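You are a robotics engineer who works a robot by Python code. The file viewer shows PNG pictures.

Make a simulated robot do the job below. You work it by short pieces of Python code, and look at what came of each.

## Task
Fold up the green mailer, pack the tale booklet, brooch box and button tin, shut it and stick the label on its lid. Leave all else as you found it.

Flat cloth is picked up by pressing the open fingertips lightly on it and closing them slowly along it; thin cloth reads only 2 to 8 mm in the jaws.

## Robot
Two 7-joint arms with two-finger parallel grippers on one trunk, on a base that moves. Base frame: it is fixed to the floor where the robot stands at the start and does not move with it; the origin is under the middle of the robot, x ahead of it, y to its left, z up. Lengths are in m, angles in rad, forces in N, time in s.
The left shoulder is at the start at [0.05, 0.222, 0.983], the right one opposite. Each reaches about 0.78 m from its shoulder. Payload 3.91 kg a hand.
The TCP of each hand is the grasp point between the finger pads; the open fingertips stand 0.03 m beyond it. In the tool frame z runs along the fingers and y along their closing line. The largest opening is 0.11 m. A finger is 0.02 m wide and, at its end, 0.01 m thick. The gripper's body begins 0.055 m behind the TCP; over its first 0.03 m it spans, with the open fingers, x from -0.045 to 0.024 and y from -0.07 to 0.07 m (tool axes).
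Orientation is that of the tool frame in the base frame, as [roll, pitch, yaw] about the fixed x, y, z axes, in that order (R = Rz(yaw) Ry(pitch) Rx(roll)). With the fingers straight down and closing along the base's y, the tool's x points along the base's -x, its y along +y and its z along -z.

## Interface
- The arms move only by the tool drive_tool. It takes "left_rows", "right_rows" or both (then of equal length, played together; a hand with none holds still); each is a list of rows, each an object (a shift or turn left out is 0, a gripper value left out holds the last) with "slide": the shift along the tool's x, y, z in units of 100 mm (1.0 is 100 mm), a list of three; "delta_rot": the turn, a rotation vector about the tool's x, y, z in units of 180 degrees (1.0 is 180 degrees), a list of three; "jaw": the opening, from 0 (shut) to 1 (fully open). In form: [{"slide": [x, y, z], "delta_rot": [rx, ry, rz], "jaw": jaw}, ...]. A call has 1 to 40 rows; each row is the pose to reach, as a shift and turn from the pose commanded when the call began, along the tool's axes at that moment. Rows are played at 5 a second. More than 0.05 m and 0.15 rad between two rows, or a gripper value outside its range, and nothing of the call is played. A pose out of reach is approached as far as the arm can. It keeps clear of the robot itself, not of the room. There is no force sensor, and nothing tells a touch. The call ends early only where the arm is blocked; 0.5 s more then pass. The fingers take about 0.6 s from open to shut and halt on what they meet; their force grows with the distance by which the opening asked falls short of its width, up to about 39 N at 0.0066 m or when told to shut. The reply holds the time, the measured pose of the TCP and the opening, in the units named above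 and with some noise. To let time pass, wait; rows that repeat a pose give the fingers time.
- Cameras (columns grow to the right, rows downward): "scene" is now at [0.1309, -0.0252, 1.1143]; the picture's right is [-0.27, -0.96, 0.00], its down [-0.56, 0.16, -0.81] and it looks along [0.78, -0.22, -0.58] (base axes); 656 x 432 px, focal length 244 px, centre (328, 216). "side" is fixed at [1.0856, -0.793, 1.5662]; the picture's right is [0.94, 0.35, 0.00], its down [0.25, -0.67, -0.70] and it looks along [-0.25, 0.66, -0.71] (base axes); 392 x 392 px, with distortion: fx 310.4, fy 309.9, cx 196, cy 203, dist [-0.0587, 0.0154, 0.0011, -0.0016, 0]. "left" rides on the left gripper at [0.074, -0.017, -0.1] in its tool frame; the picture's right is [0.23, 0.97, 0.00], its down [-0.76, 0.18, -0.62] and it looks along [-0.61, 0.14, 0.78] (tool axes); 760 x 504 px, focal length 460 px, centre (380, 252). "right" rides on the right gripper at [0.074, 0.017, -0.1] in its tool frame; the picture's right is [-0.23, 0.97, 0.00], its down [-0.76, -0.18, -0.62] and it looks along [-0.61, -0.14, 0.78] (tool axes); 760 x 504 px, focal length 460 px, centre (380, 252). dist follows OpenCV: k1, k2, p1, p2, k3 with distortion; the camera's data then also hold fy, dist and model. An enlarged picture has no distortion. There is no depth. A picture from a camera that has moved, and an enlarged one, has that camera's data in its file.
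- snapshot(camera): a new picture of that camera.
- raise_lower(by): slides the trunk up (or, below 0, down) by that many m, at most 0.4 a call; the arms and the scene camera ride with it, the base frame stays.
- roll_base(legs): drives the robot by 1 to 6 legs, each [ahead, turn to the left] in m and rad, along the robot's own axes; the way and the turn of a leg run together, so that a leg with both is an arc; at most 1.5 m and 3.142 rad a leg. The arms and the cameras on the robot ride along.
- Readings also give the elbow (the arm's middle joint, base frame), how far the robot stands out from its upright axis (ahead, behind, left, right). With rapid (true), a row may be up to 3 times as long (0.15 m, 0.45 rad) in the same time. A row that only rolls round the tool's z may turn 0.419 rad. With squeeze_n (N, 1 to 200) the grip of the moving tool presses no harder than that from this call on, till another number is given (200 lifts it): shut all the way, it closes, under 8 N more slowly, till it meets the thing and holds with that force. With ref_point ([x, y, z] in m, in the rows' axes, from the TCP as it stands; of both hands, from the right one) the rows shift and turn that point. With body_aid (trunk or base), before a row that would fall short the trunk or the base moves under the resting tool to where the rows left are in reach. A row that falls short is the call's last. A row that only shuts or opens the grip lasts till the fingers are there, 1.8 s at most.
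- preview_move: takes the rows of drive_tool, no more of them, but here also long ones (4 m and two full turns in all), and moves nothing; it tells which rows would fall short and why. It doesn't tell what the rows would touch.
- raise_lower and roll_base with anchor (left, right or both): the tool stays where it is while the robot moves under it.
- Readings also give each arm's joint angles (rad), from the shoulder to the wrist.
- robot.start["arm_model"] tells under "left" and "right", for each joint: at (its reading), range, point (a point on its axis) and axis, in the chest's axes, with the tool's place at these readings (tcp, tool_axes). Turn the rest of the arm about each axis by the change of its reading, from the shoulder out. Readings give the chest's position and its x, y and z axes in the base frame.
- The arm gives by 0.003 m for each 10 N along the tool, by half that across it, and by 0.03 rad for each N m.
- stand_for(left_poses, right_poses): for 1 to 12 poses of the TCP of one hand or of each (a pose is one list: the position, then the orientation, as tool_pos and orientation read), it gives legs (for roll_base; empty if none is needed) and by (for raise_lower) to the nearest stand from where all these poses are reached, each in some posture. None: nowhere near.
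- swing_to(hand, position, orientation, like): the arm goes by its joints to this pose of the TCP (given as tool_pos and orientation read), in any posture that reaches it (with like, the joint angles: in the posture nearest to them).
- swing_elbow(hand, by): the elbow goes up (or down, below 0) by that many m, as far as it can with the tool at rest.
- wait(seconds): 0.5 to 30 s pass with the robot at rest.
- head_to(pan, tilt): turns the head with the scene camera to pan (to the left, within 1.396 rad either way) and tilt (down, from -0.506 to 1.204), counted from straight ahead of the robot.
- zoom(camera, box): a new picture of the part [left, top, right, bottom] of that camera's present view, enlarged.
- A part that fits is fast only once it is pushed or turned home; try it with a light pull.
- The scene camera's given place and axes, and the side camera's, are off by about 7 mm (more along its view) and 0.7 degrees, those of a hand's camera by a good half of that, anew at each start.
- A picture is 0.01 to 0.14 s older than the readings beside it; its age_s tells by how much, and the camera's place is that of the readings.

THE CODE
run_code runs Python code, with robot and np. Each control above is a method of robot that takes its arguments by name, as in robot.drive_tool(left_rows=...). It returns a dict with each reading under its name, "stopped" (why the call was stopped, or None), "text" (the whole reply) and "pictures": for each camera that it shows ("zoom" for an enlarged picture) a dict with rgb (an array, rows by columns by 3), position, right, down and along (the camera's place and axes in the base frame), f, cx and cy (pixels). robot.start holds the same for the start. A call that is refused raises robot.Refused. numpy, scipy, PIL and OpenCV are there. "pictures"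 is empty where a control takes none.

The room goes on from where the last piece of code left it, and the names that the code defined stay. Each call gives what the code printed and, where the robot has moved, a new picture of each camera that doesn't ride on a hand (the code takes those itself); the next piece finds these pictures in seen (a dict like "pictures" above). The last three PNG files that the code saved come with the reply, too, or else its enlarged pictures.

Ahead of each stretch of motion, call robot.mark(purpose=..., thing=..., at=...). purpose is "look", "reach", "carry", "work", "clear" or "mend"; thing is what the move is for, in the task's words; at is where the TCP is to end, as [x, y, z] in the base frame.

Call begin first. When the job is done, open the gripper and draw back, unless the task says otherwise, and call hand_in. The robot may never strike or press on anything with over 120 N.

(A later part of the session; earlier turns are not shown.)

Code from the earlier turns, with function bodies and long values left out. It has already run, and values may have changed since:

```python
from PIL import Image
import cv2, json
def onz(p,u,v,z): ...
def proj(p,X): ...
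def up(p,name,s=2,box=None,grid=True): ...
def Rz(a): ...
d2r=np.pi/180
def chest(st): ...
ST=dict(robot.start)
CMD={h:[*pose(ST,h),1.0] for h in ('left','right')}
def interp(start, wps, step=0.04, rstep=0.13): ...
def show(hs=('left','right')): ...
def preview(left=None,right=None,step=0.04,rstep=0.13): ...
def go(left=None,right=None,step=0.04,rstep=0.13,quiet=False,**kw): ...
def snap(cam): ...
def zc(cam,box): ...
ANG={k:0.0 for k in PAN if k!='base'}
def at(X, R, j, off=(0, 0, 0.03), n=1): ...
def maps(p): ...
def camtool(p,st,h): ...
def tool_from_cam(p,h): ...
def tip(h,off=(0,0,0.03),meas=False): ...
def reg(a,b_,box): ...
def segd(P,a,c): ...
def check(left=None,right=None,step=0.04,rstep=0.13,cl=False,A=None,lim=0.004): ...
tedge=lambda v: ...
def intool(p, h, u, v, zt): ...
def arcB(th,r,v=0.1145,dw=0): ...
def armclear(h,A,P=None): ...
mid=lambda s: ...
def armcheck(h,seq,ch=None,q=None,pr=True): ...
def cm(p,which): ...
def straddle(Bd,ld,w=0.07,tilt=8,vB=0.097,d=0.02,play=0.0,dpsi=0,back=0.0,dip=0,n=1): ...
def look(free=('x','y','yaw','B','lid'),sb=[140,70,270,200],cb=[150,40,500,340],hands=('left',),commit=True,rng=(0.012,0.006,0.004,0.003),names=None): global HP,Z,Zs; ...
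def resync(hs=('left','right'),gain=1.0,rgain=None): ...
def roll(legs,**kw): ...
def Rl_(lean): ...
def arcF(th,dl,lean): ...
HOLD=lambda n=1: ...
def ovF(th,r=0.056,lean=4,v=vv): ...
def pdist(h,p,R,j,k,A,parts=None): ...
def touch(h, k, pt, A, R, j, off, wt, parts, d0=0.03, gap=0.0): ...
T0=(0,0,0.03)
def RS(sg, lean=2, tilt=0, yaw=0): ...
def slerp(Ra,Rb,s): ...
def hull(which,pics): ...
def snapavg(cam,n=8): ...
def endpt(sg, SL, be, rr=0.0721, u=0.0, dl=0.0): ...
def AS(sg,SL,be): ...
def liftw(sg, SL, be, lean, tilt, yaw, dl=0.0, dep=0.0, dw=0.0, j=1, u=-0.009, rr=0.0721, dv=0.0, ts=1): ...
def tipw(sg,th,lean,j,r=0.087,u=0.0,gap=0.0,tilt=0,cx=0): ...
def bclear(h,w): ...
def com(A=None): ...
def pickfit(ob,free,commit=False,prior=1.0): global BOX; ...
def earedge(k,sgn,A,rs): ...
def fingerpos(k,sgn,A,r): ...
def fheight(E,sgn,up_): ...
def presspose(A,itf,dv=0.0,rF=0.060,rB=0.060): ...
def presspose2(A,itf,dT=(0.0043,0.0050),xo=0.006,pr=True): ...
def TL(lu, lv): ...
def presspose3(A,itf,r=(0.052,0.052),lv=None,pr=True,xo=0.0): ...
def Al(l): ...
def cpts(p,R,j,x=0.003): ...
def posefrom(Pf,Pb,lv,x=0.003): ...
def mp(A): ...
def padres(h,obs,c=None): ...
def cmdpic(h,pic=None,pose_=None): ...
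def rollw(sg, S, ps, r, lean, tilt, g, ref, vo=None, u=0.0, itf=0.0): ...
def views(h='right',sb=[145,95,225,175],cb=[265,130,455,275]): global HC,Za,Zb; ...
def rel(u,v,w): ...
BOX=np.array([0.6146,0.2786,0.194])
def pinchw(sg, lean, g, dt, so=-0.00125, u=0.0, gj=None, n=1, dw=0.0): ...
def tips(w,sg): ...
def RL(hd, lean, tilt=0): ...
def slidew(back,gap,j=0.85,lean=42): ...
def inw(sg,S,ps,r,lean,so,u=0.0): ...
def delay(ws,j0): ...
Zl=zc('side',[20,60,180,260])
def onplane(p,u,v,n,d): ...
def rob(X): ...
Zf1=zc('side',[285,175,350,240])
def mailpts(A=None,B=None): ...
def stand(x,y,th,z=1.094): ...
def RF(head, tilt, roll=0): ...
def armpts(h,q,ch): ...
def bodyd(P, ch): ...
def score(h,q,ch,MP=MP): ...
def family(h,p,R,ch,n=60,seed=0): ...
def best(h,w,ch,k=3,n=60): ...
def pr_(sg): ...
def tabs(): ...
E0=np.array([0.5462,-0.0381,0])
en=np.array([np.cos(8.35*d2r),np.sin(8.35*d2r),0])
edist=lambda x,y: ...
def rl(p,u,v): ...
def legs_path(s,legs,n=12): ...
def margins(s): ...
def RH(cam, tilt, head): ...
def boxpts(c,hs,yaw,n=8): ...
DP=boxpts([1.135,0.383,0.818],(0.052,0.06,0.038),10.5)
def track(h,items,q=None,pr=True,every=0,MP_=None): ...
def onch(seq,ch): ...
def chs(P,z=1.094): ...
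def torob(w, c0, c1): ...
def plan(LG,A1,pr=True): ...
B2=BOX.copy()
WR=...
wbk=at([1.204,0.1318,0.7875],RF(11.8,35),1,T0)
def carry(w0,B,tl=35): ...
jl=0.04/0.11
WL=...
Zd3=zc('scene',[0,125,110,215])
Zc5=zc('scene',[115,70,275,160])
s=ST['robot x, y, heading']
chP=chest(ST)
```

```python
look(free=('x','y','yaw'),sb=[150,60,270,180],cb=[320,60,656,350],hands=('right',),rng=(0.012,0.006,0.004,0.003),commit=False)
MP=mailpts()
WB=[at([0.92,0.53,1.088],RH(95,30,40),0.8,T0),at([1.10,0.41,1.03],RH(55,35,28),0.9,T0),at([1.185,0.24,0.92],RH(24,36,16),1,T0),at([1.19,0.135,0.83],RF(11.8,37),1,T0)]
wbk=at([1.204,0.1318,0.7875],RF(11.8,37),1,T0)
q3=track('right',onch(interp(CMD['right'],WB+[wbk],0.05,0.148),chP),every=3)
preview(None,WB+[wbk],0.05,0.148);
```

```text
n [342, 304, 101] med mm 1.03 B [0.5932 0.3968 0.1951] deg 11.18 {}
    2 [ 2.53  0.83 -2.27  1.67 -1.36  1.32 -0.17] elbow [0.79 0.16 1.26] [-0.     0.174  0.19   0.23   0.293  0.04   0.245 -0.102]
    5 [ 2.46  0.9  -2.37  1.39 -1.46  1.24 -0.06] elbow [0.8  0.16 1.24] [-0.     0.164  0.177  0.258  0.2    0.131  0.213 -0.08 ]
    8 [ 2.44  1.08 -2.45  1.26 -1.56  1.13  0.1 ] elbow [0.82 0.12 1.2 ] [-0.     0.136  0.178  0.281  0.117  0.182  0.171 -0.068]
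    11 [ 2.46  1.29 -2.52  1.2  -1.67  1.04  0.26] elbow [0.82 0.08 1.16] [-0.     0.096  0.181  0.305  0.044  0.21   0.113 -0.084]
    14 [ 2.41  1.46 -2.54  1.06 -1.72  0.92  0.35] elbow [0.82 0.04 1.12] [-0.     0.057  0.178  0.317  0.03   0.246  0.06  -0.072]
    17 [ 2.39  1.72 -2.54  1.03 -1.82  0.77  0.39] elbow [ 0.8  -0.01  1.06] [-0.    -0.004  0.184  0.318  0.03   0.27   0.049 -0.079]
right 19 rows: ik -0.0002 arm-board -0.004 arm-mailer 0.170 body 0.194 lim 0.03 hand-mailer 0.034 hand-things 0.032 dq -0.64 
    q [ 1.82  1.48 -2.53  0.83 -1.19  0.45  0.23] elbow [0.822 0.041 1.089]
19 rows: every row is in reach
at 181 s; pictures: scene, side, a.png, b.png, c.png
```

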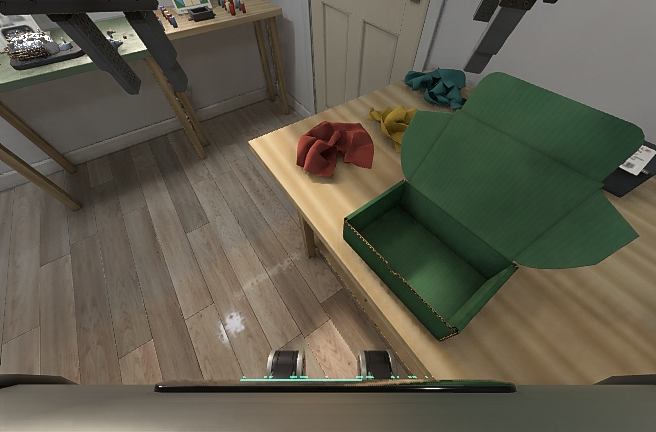

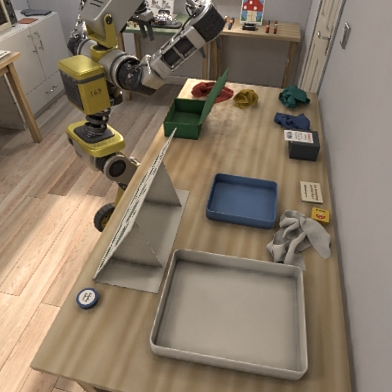

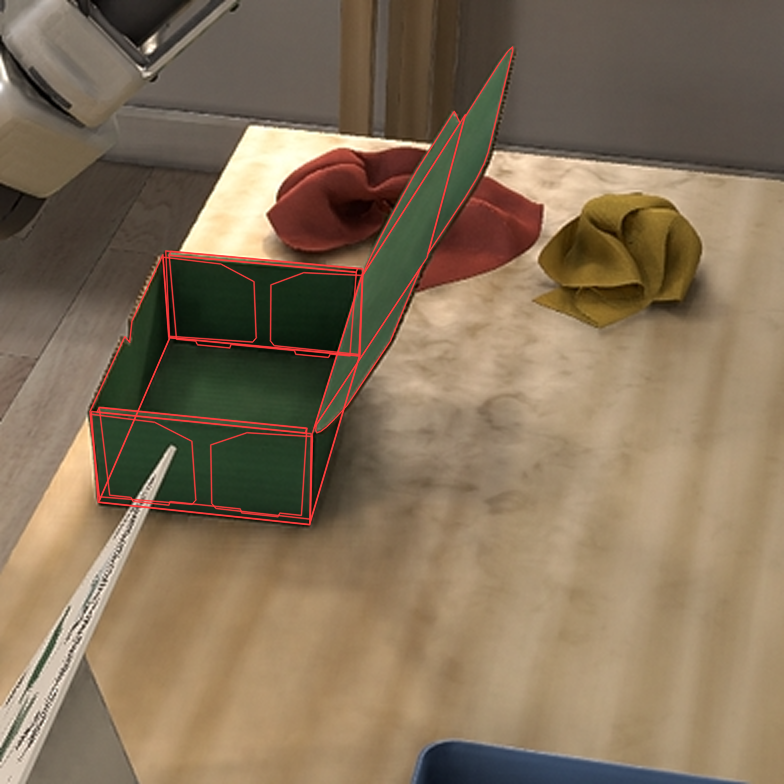

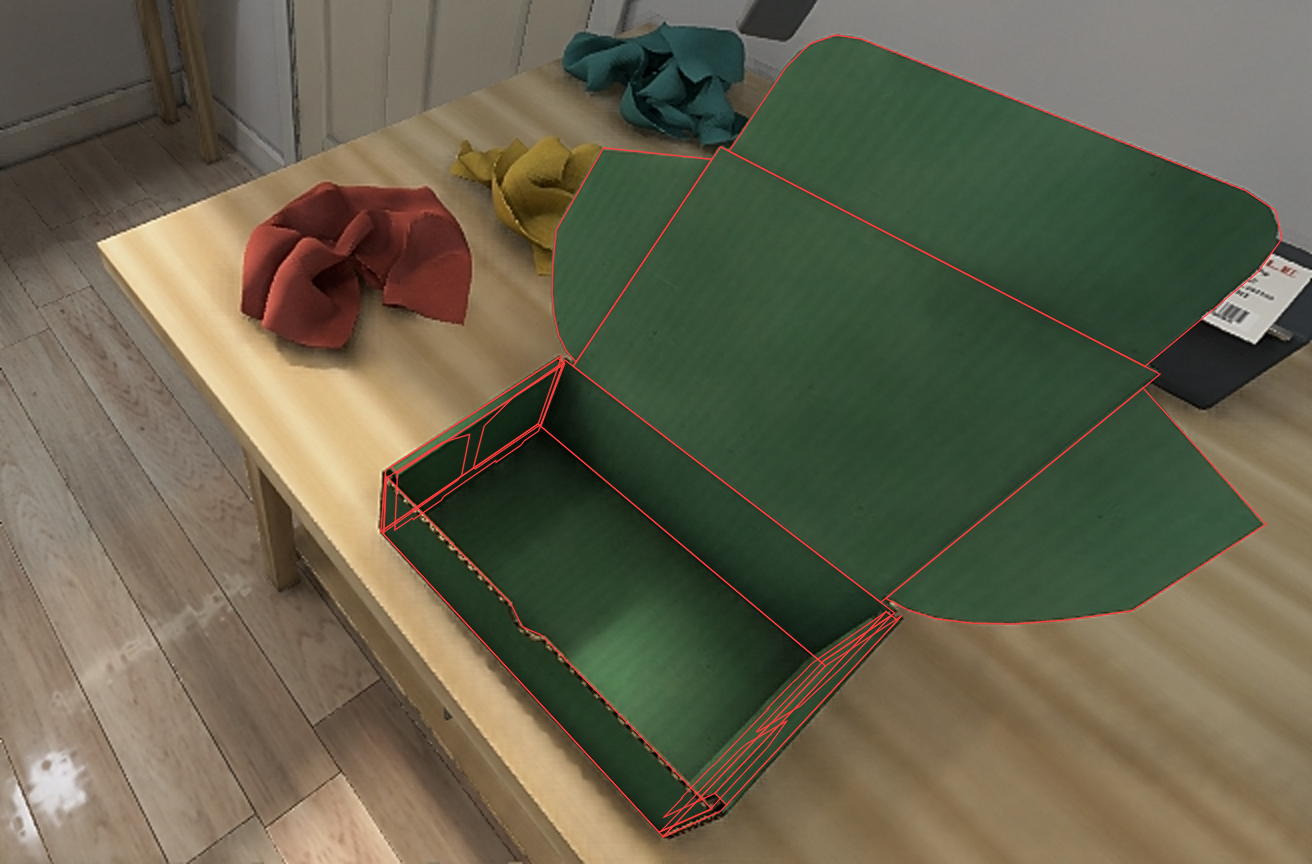

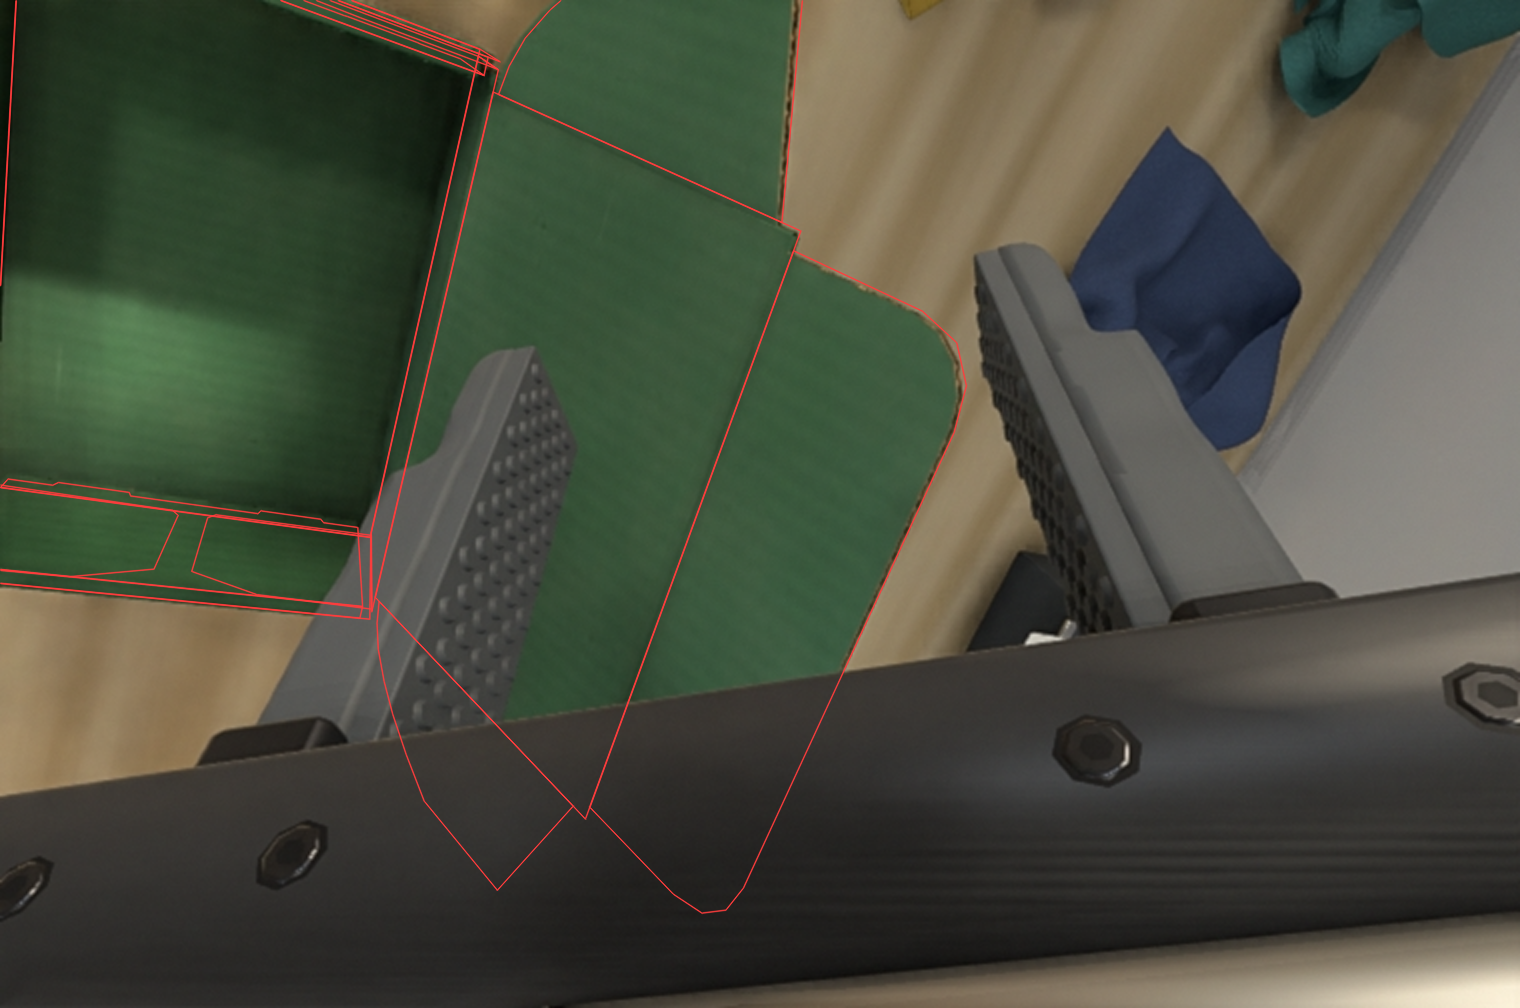

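```python
e1,e2=onz(Zf1,767/3,10/3,0.78),onz(Zf1,905/3,1150/3,0.78);print('table back edge',e1.round(3),e2.round(3))
WALL=np.array([E0+en*((e1-E0)@en+0.01)+np.array([-en[1],en[0],0])*t+[0,0,z] for t in np.arange(-0.2,0.6,0.02) for z in np.arange(0.8,1.3,0.02)])
DP=np.vstack([DP,WALL])
WB=[at([0.92,0.53,1.088],RH(95,28,40),0.8,T0),at([1.115,0.42,1.03],RH(55,31,28),0.9,T0),at([1.198,0.25,0.92],RH(24,31,16),1,T0),at([1.205,0.134,0.83],RF(11.8,31),1,T0)]
wbk=at([1.204,0.1318,0.7875],RF(11.8,31),1,T0)
q3=track('right',onch(interp(CMD['right'],WB+[wbk],0.05,0.148),chP),every=3)
r=preview(None,WB+[wbk],0.05,0.148)
assert 'every row' in r['text']
go(None,WB[:3],step=0.05,rstep=0.148)
print(score('right',np.array(ST['right_joint angles']),chest(ST)),ST['chest position'])
Rp=cmdpic('right');up(Rp,'a.png',2)
```

```text
table back edge [1.254 0.266 0.78 ] [ 1.302 -0.058  0.78 ]
    2 [ 2.52  0.82 -2.27  1.65 -1.34  1.33 -0.18] elbow [0.78 0.17 1.26] [-0.     0.175  0.191  0.231  0.297  0.04   0.246 -0.11 ]
    5 [ 2.43  0.88 -2.35  1.32 -1.4   1.26 -0.11] elbow [0.8  0.17 1.24] [-0.     0.168  0.179  0.254  0.213  0.137  0.213 -0.068]
    8 [ 2.35  1.   -2.41  1.07 -1.43  1.16 -0.02] elbow [0.82 0.15 1.21] [-0.     0.15   0.179  0.271  0.156  0.202  0.112 -0.113]
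    11 [ 2.29  1.15 -2.46  0.96 -1.45  1.06  0.11] elbow [0.83 0.12 1.17] [-0.     0.123  0.173  0.291  0.103  0.235  0.063 -0.073]
    14 [ 2.16  1.28 -2.48  0.79 -1.38  0.93  0.17] elbow [0.83 0.09 1.14] [-0.     0.096  0.166  0.304  0.085  0.27   0.033 -0.09 ]
    17 [ 2.    1.46 -2.53  0.74 -1.21  0.72  0.14] elbow [0.82 0.05 1.1 ] [-0.     0.052  0.17   0.317  0.037  0.304  0.047 -0.153]
right 19 rows: ik -0.0002 arm-board 0.052 arm-mailer 0.156 body 0.195 lim 0.04 hand-mailer 0.034 hand-things 0.033 dq -0.34 
    q [ 1.7   1.39 -2.51  0.66 -0.87  0.59  0.01] elbow [0.83  0.068 1.088]
19 rows: every row is in reach
right pos [1.1854 0.2481 0.9436] err mm [ 2.3  2.4 -2.1] deg [ 0.   0.2 -0.2] w 0.1093 q [ 1.97  1.31 -2.15  0.77 -1.52  0.99  0.17] elbow [0.835 0.09  1.119]
(np.float64(0.09063400747068415), np.float64(0.0849826284777851), np.float64(0.30571681143621887), np.float64(0.41362999999999994), array([0.8333, 0.0906, 1.1208])) [0.318, 0.1882, 1.0948]
at 184 s; pictures: scene, side, a.png
```

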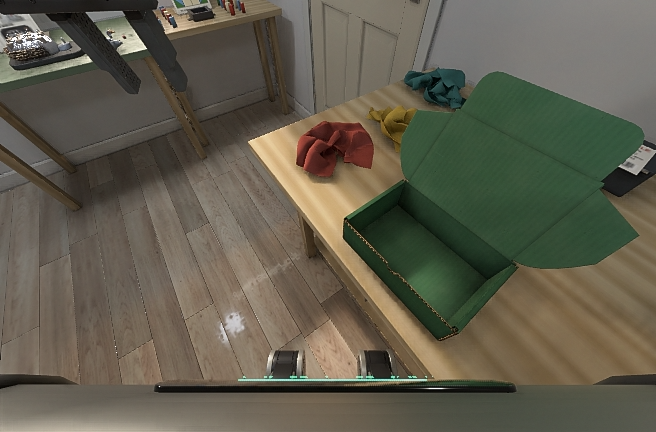

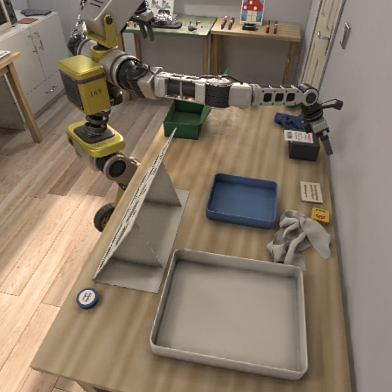

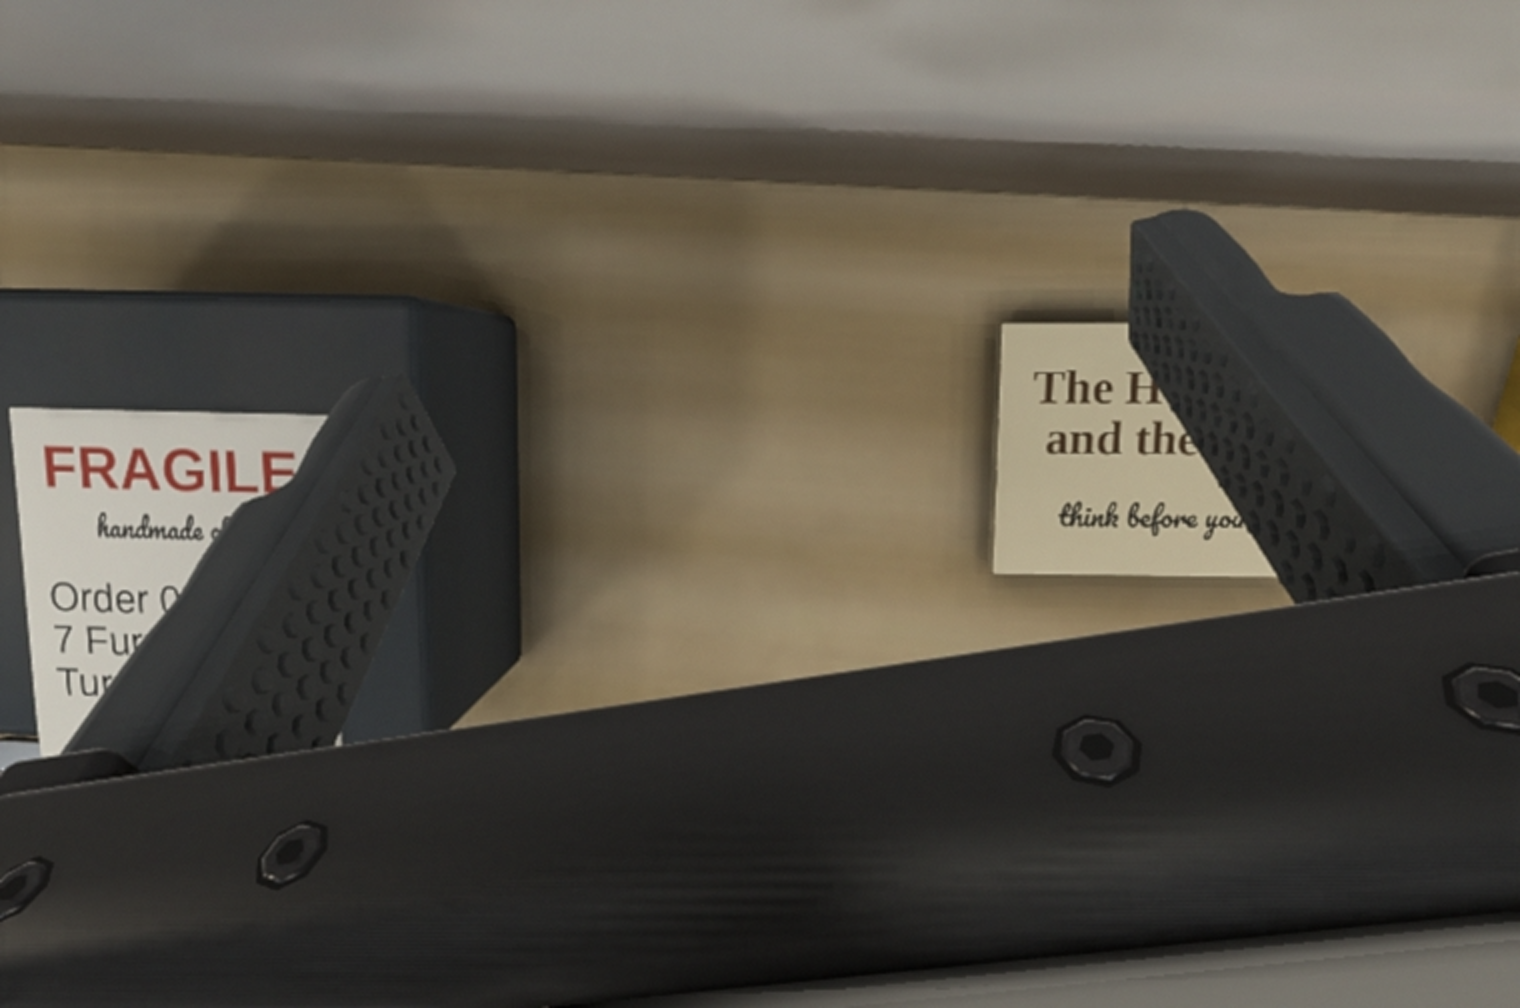

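```python
Rlab=Rp
print([onz(Rp,u/2,v/2,0.7883).round(4) for u,v in [(1001,323),(993,573)]], onz(Rp,9/2,407/2,0.855).round(4))
go(None,[WB[3]],step=0.045,rstep=0.13)
print(score('right',np.array(ST['right_joint angles']),chest(ST)),ST['chest position'])
Rp=cmdpic('right');Rm=snap('right')
def drawpts(p,P,name,s=2,closed=True):
    im=cv2.resize(p['rgb'],None,fx=s,fy=s,interpolation=cv2.INTER_CUBIC).copy()
    for Q in P: cv2.polylines(im,[(proj(p,np.array(Q))*s*16).round().astype(np.int32)],closed,(255,60,60),1,cv2.LINE_AA,4)
    Image.fromarray(im).save(name)
BK=np.array([(1.2265,0.1911,0.7883),(1.2479,0.0889,0.7883),(1.1757,0.0741,0.7883),(1.1541,0.176,0.7883)])
BR=np.array([(1.2693,0.0438,0.799),(1.2716,-0.0118,0.799),(1.216,-0.0134,0.799),(1.2142,0.0422,0.799)])
def tiprects(w):
    p,R,j=w[:3];g=j*0.055
    return [[p+R@np.array([x,s*y,0.03]) for x,y in ((-0.01,g),(0.01,g),(0.01,g+0.01),(-0.01,g+0.01))] for s in (-1,1)]
drawpts(Rp,[BK,BR]+tiprects(CMD['right'])+tiprects(wbk),'a.png')
up(zc('side',[250,120,370,240]),'b.png',2)
```

```text
[array([1.2241, 0.1898, 0.7883]), array([1.1511, 0.1745, 0.7883])] [1.1516 0.4257 0.855 ]
right pos [1.189  0.1322 0.8541] err mm [-0.9  1.4 -1.6] deg [-0.1 -0.  -0.2] w 0.1093 q [ 1.75  1.49 -2.18  0.75 -1.32  0.76  0.17] elbow [0.823 0.043 1.089]
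(np.float64(0.04664559892645043), np.float64(0.09534511287174324), np.float64(0.3174375003157482), np.float64(0.38363000000000014), array([0.8232, 0.0425, 1.0906])) [0.3181, 0.1881, 1.0948]
at 186 s; pictures: scene, side, a.png, b.png
```

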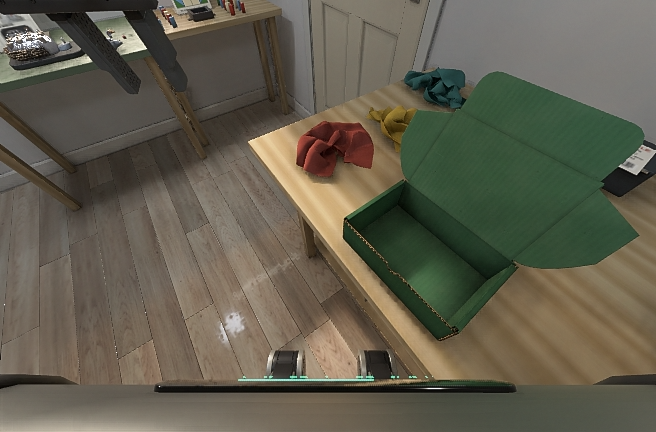

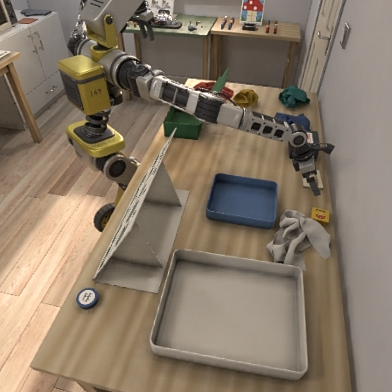

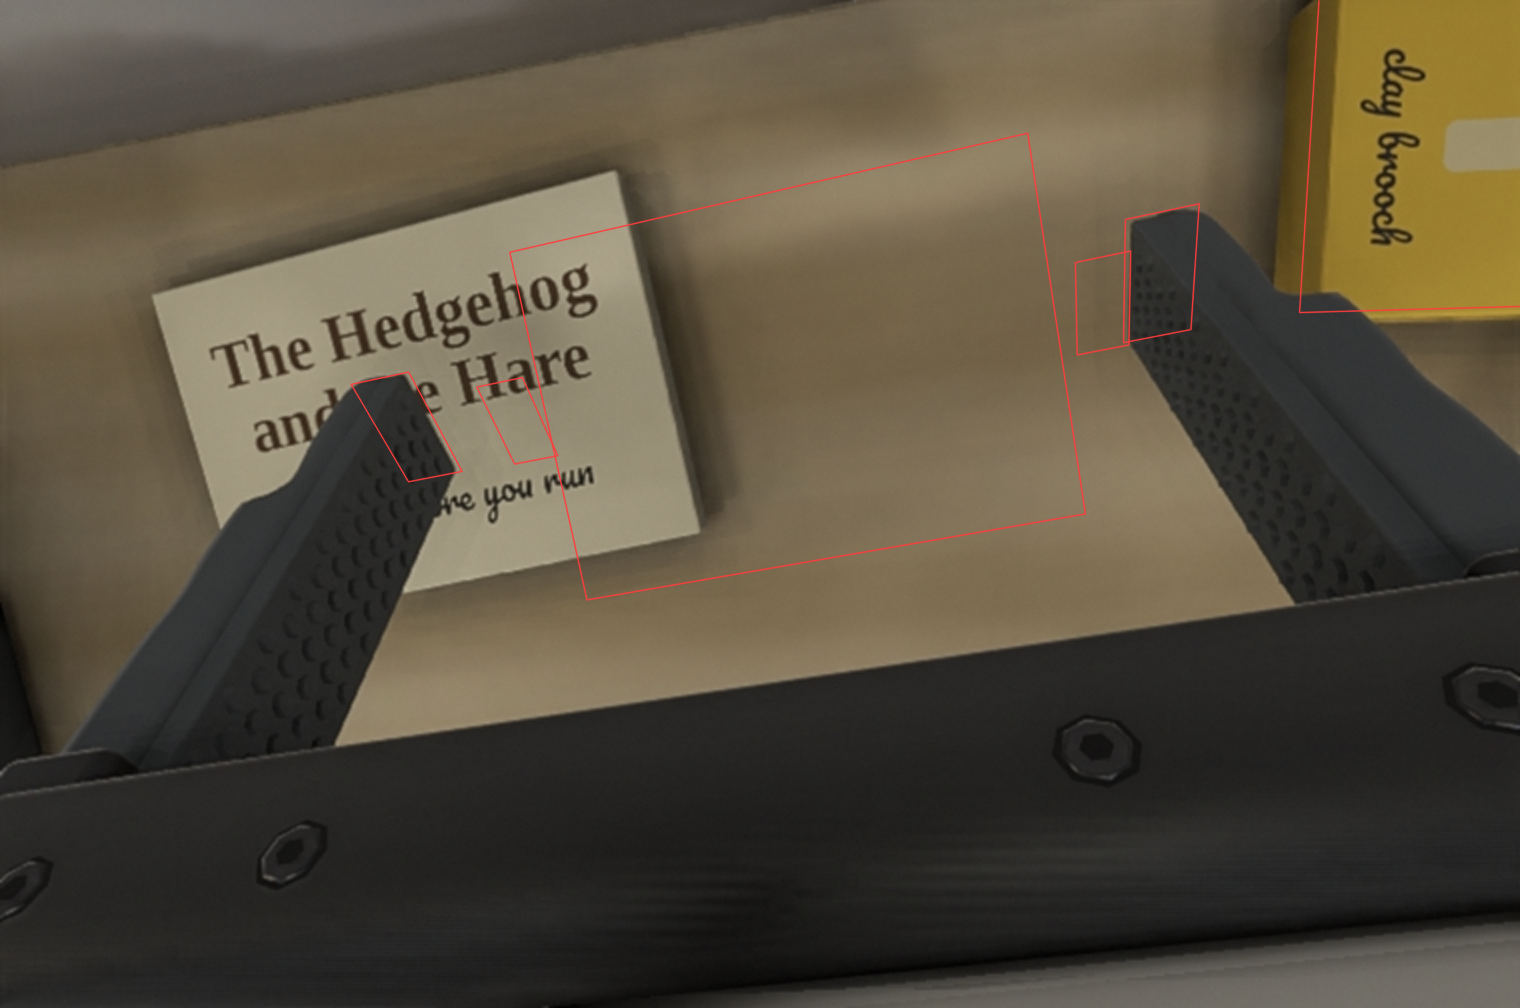

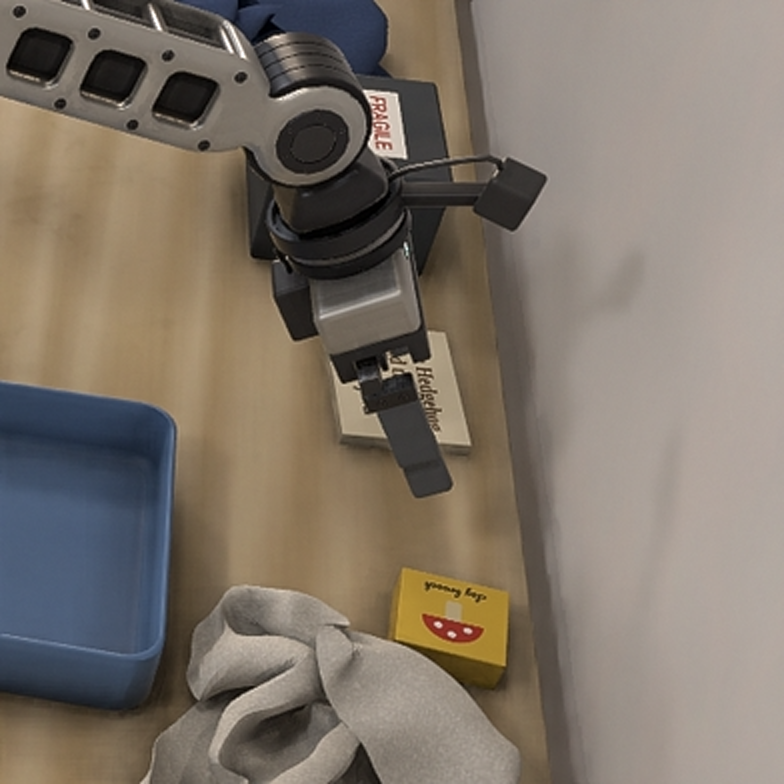

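```python
Rp2=cmdpic('right');drawpts(Rp2,[BK],'a.png',1)
for z in (0.7883,):
    C=np.array([onz(Rp,u/2,v/2,z) for u,v in [(152,295),(617,171),(699,533),(404,593),(220,527)]]);print(C.round(4),np.linalg.norm(C[0]-C[1]),np.linalg.norm(C[2]-C[1]))
    print('angles',[np.degrees(np.arctan2(d[1],d[0])).round(1) for d in (C[0]-C[1],C[1]-C[2],C[3]-C[2],C[0]-C[4])])
Zs_=zc('side',[280,150,345,215]);up(Zs_,'b.png',3)
print(ST['clock'])
```

```text
[[1.2177 0.2717 0.7883]
 [1.2421 0.1683 0.7883]
 [1.1693 0.1516 0.7883]
 [1.1539 0.2172 0.7883]
 [1.1672 0.2598 0.7883]] 0.10623530508407573 0.07464269607982085
angles [np.float64(103.2), np.float64(12.9), np.float64(103.2), np.float64(13.3)]
186.2
at 186 s; pictures: a.png, b.png
```

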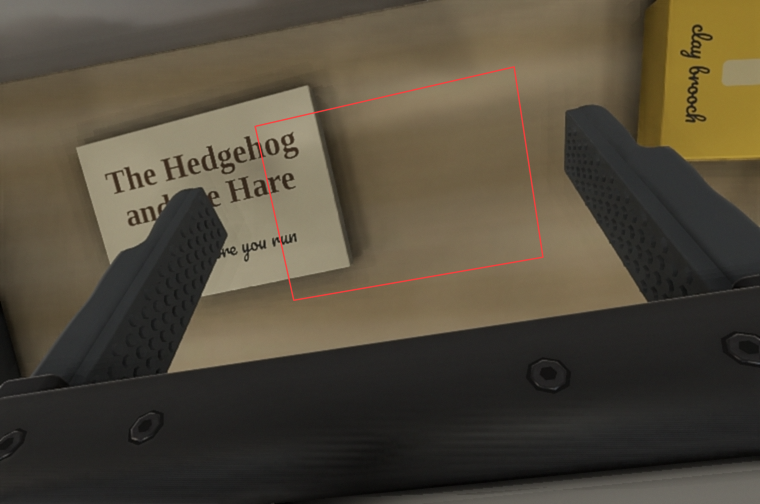

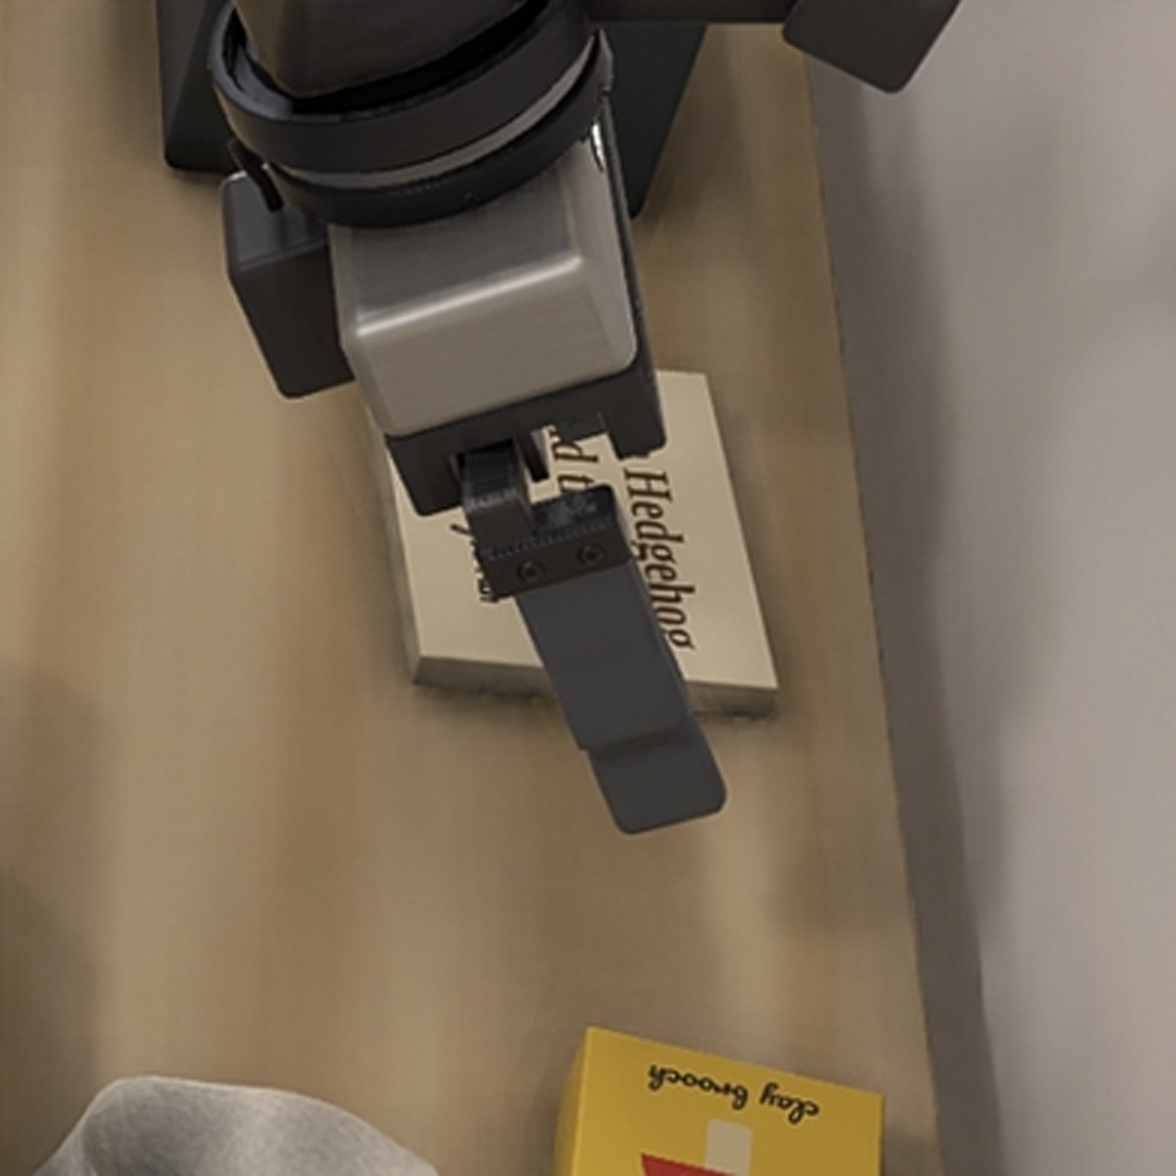

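```python
Cs=np.array([onz(Zs_,u/3,v/3,0.7883) for u,v in [(705,374),(778,688),(419,655)]]);print(Cs.round(4),np.linalg.norm(Cs[0]-Cs[1]),np.linalg.norm(Cs[1]-Cs[2]),(Cs[0]+Cs[2])/2)
for z in (0.7883,0.7915):
    C=np.array([onz(Rp,u/2,v/2,z) for u,v in [(152,295),(617,171),(699,533)]]);print(z,(C[0]+C[2])/2,np.linalg.norm(C[0]-C[1]))
cb=(C[0]+C[2])/2;hb=13.1
def rect(c,a,b_,hd,z): return np.array([[c[0],c[1],z]+Rz(hd*d2r)@[x,y,0] for x,y in ((a/2,b_/2),(a/2,-b_/2),(-a/2,-b_/2),(-a/2,b_/2))])
BK=rect(cb,0.0736,0.1043,hb,0.7915)
def bkw(z,du=0.006,dv=0.0): return at(np.array([cb[0],cb[1],z])+Rz(hb*d2r)@[du,dv,0],RF(hb,31),1,T0)
ws=[at([1.203,0.185,0.824],RF(12.7,31),1,T0),bkw(0.806)]
track('right',onch(interp(CMD['right'],ws+[bkw(0.789)],0.04,0.13),chP))
robot.mark(purpose='reach',thing='tale booklet',at=bkw(0.789)[0].tolist())
go(None,ws)
Rp=cmdpic('right');drawpts(Rp,[BK]+tiprects(CMD['right'])+tiprects(bkw(0.7915)),'a.png')
Zs_=zc('side',[280,150,345,215]);drawpts(Zs_,[BK]+tiprects(CMD['right']),'b.png',3)
```

```text
[[1.2185 0.2722 0.7883]
 [1.2429 0.1704 0.7883]
 [1.1705 0.153  0.7883]] 0.10466253622452769 0.07447557831616836 [1.1945 0.2126 0.7883]
0.7883 [1.1935 0.2117 0.7883] 0.10623530508407573
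0.7915 [1.1937 0.21   0.7915] 0.10440934575886276
right 4 rows: ik -0.0000 arm-board 0.057 arm-mailer 0.139 body 0.305 lim 0.35 hand-mailer 0.267 hand-things 0.040 dq -0.08 
    q [ 1.55  1.3  -2.21  0.69 -1.19  0.64  0.27] elbow [0.835 0.097 1.082]
right pos [1.1837 0.21   0.8284] err mm [-0.8  2.1 -3.3] deg [-0.   0.1 -0.2] w 0.1093 q [ 1.61  1.32 -2.19  0.73 -1.28  0.68  0.31] elbow [0.831 0.088 1.086]
at 187 s; pictures: scene, side, a.png, b.png
```

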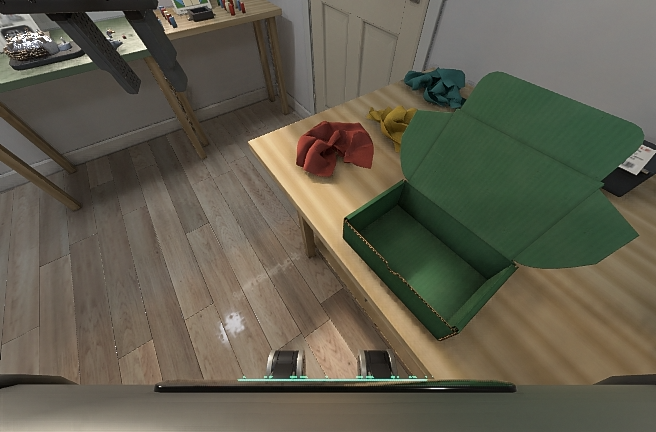

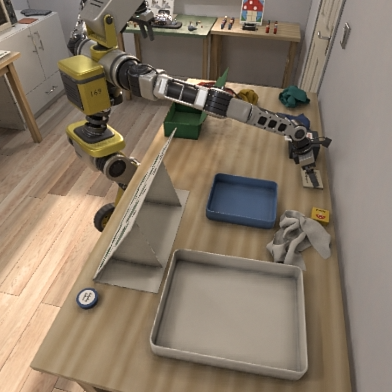

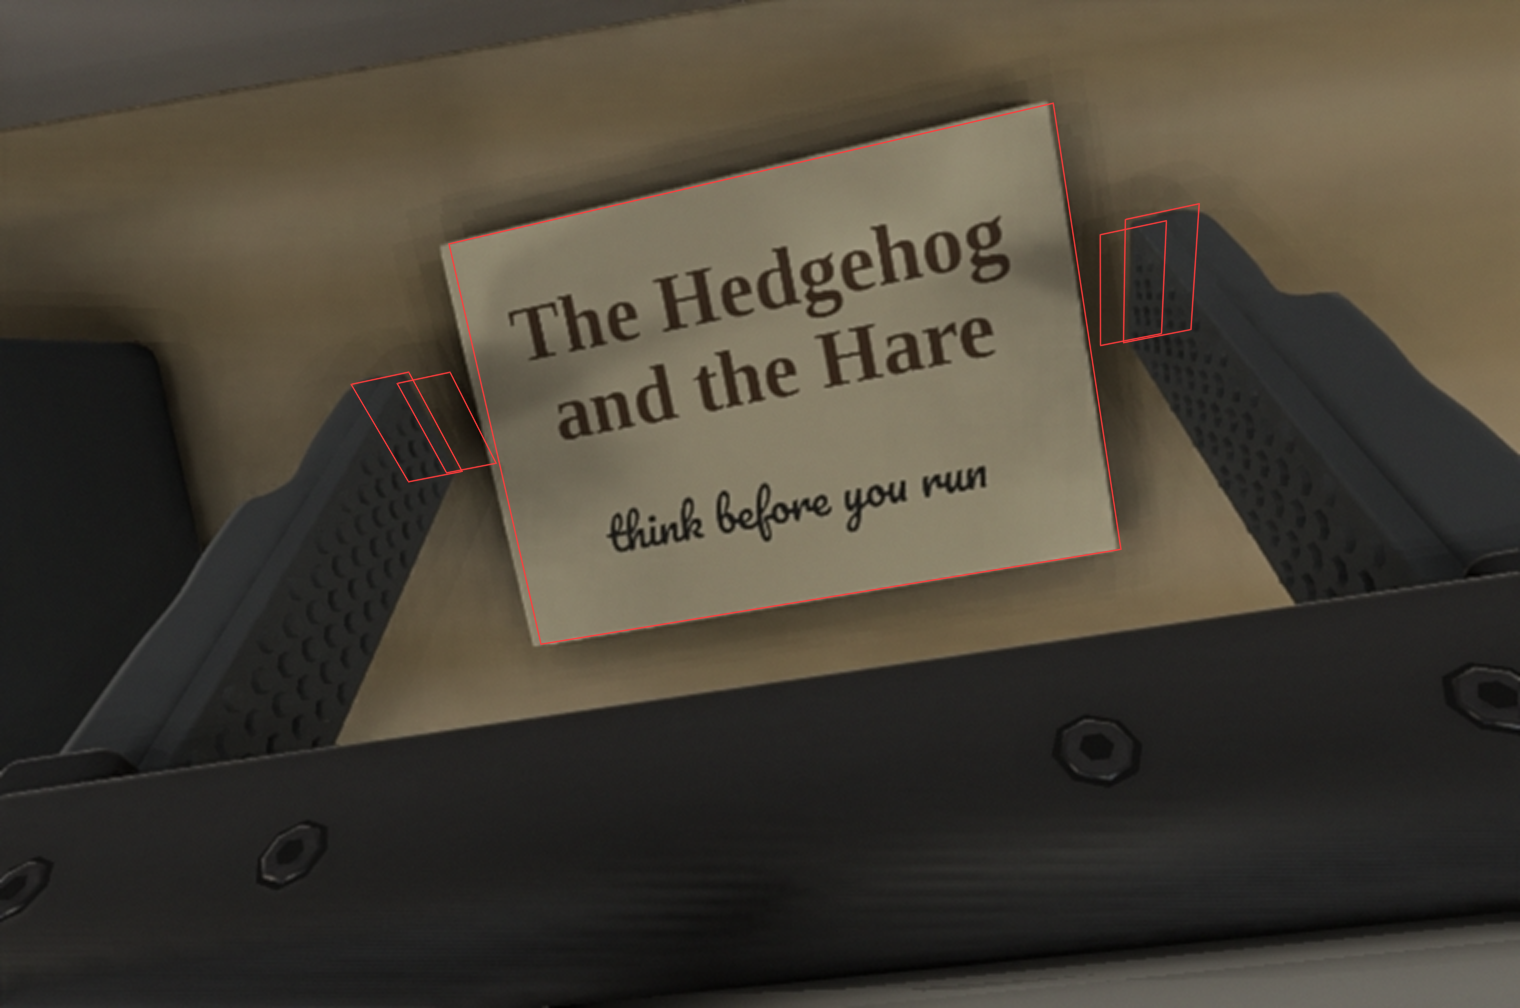

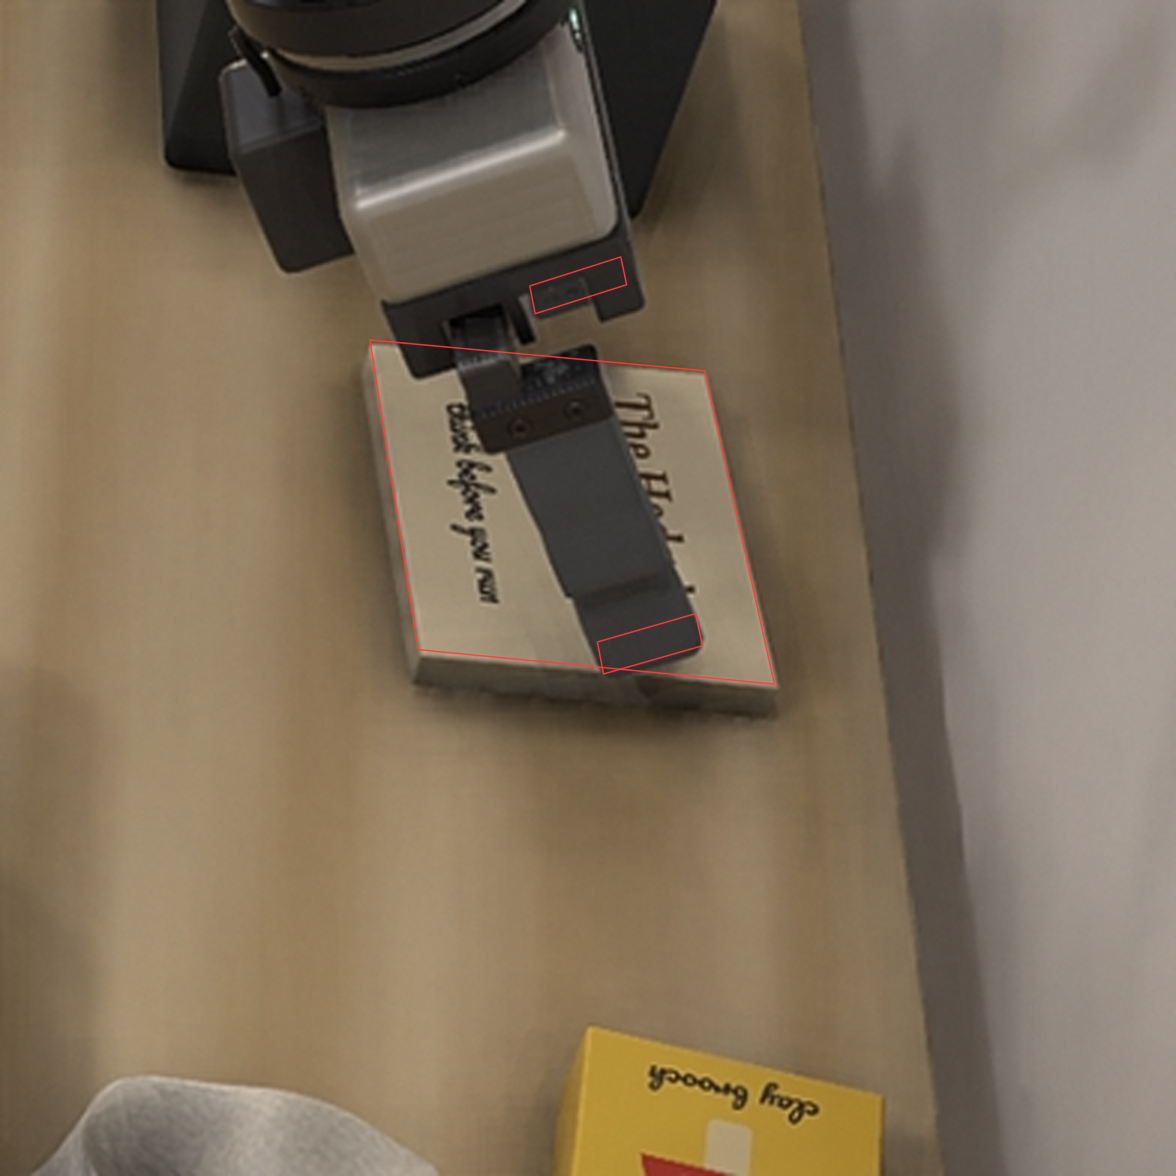

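```python
wg=bkw(0.789,du=0.0065,dv=0.0011)
go(None,[bkw(0.799,0.0065,0.0011),wg],quiet=True)
go(None,[(None,None,0.0,1)],squeeze_n=18)
Rp=cmdpic('right');drawpts(Rp,[BK],'a.png')
Zs_=zc('side',[280,150,345,215]);drawpts(Zs_,[BK],'b.png',3)
```

```text
right pos [1.1841 0.2105 0.8141] err mm [-0.6  1.4 -0.6] deg [ 0.   0.1 -0.2] w 0.104 q [ 1.54  1.3  -2.18  0.7  -1.22  0.64  0.29] elbow [0.834 0.099 1.08 ]
at 189 s; pictures: scene, side, a.png, b.png
```

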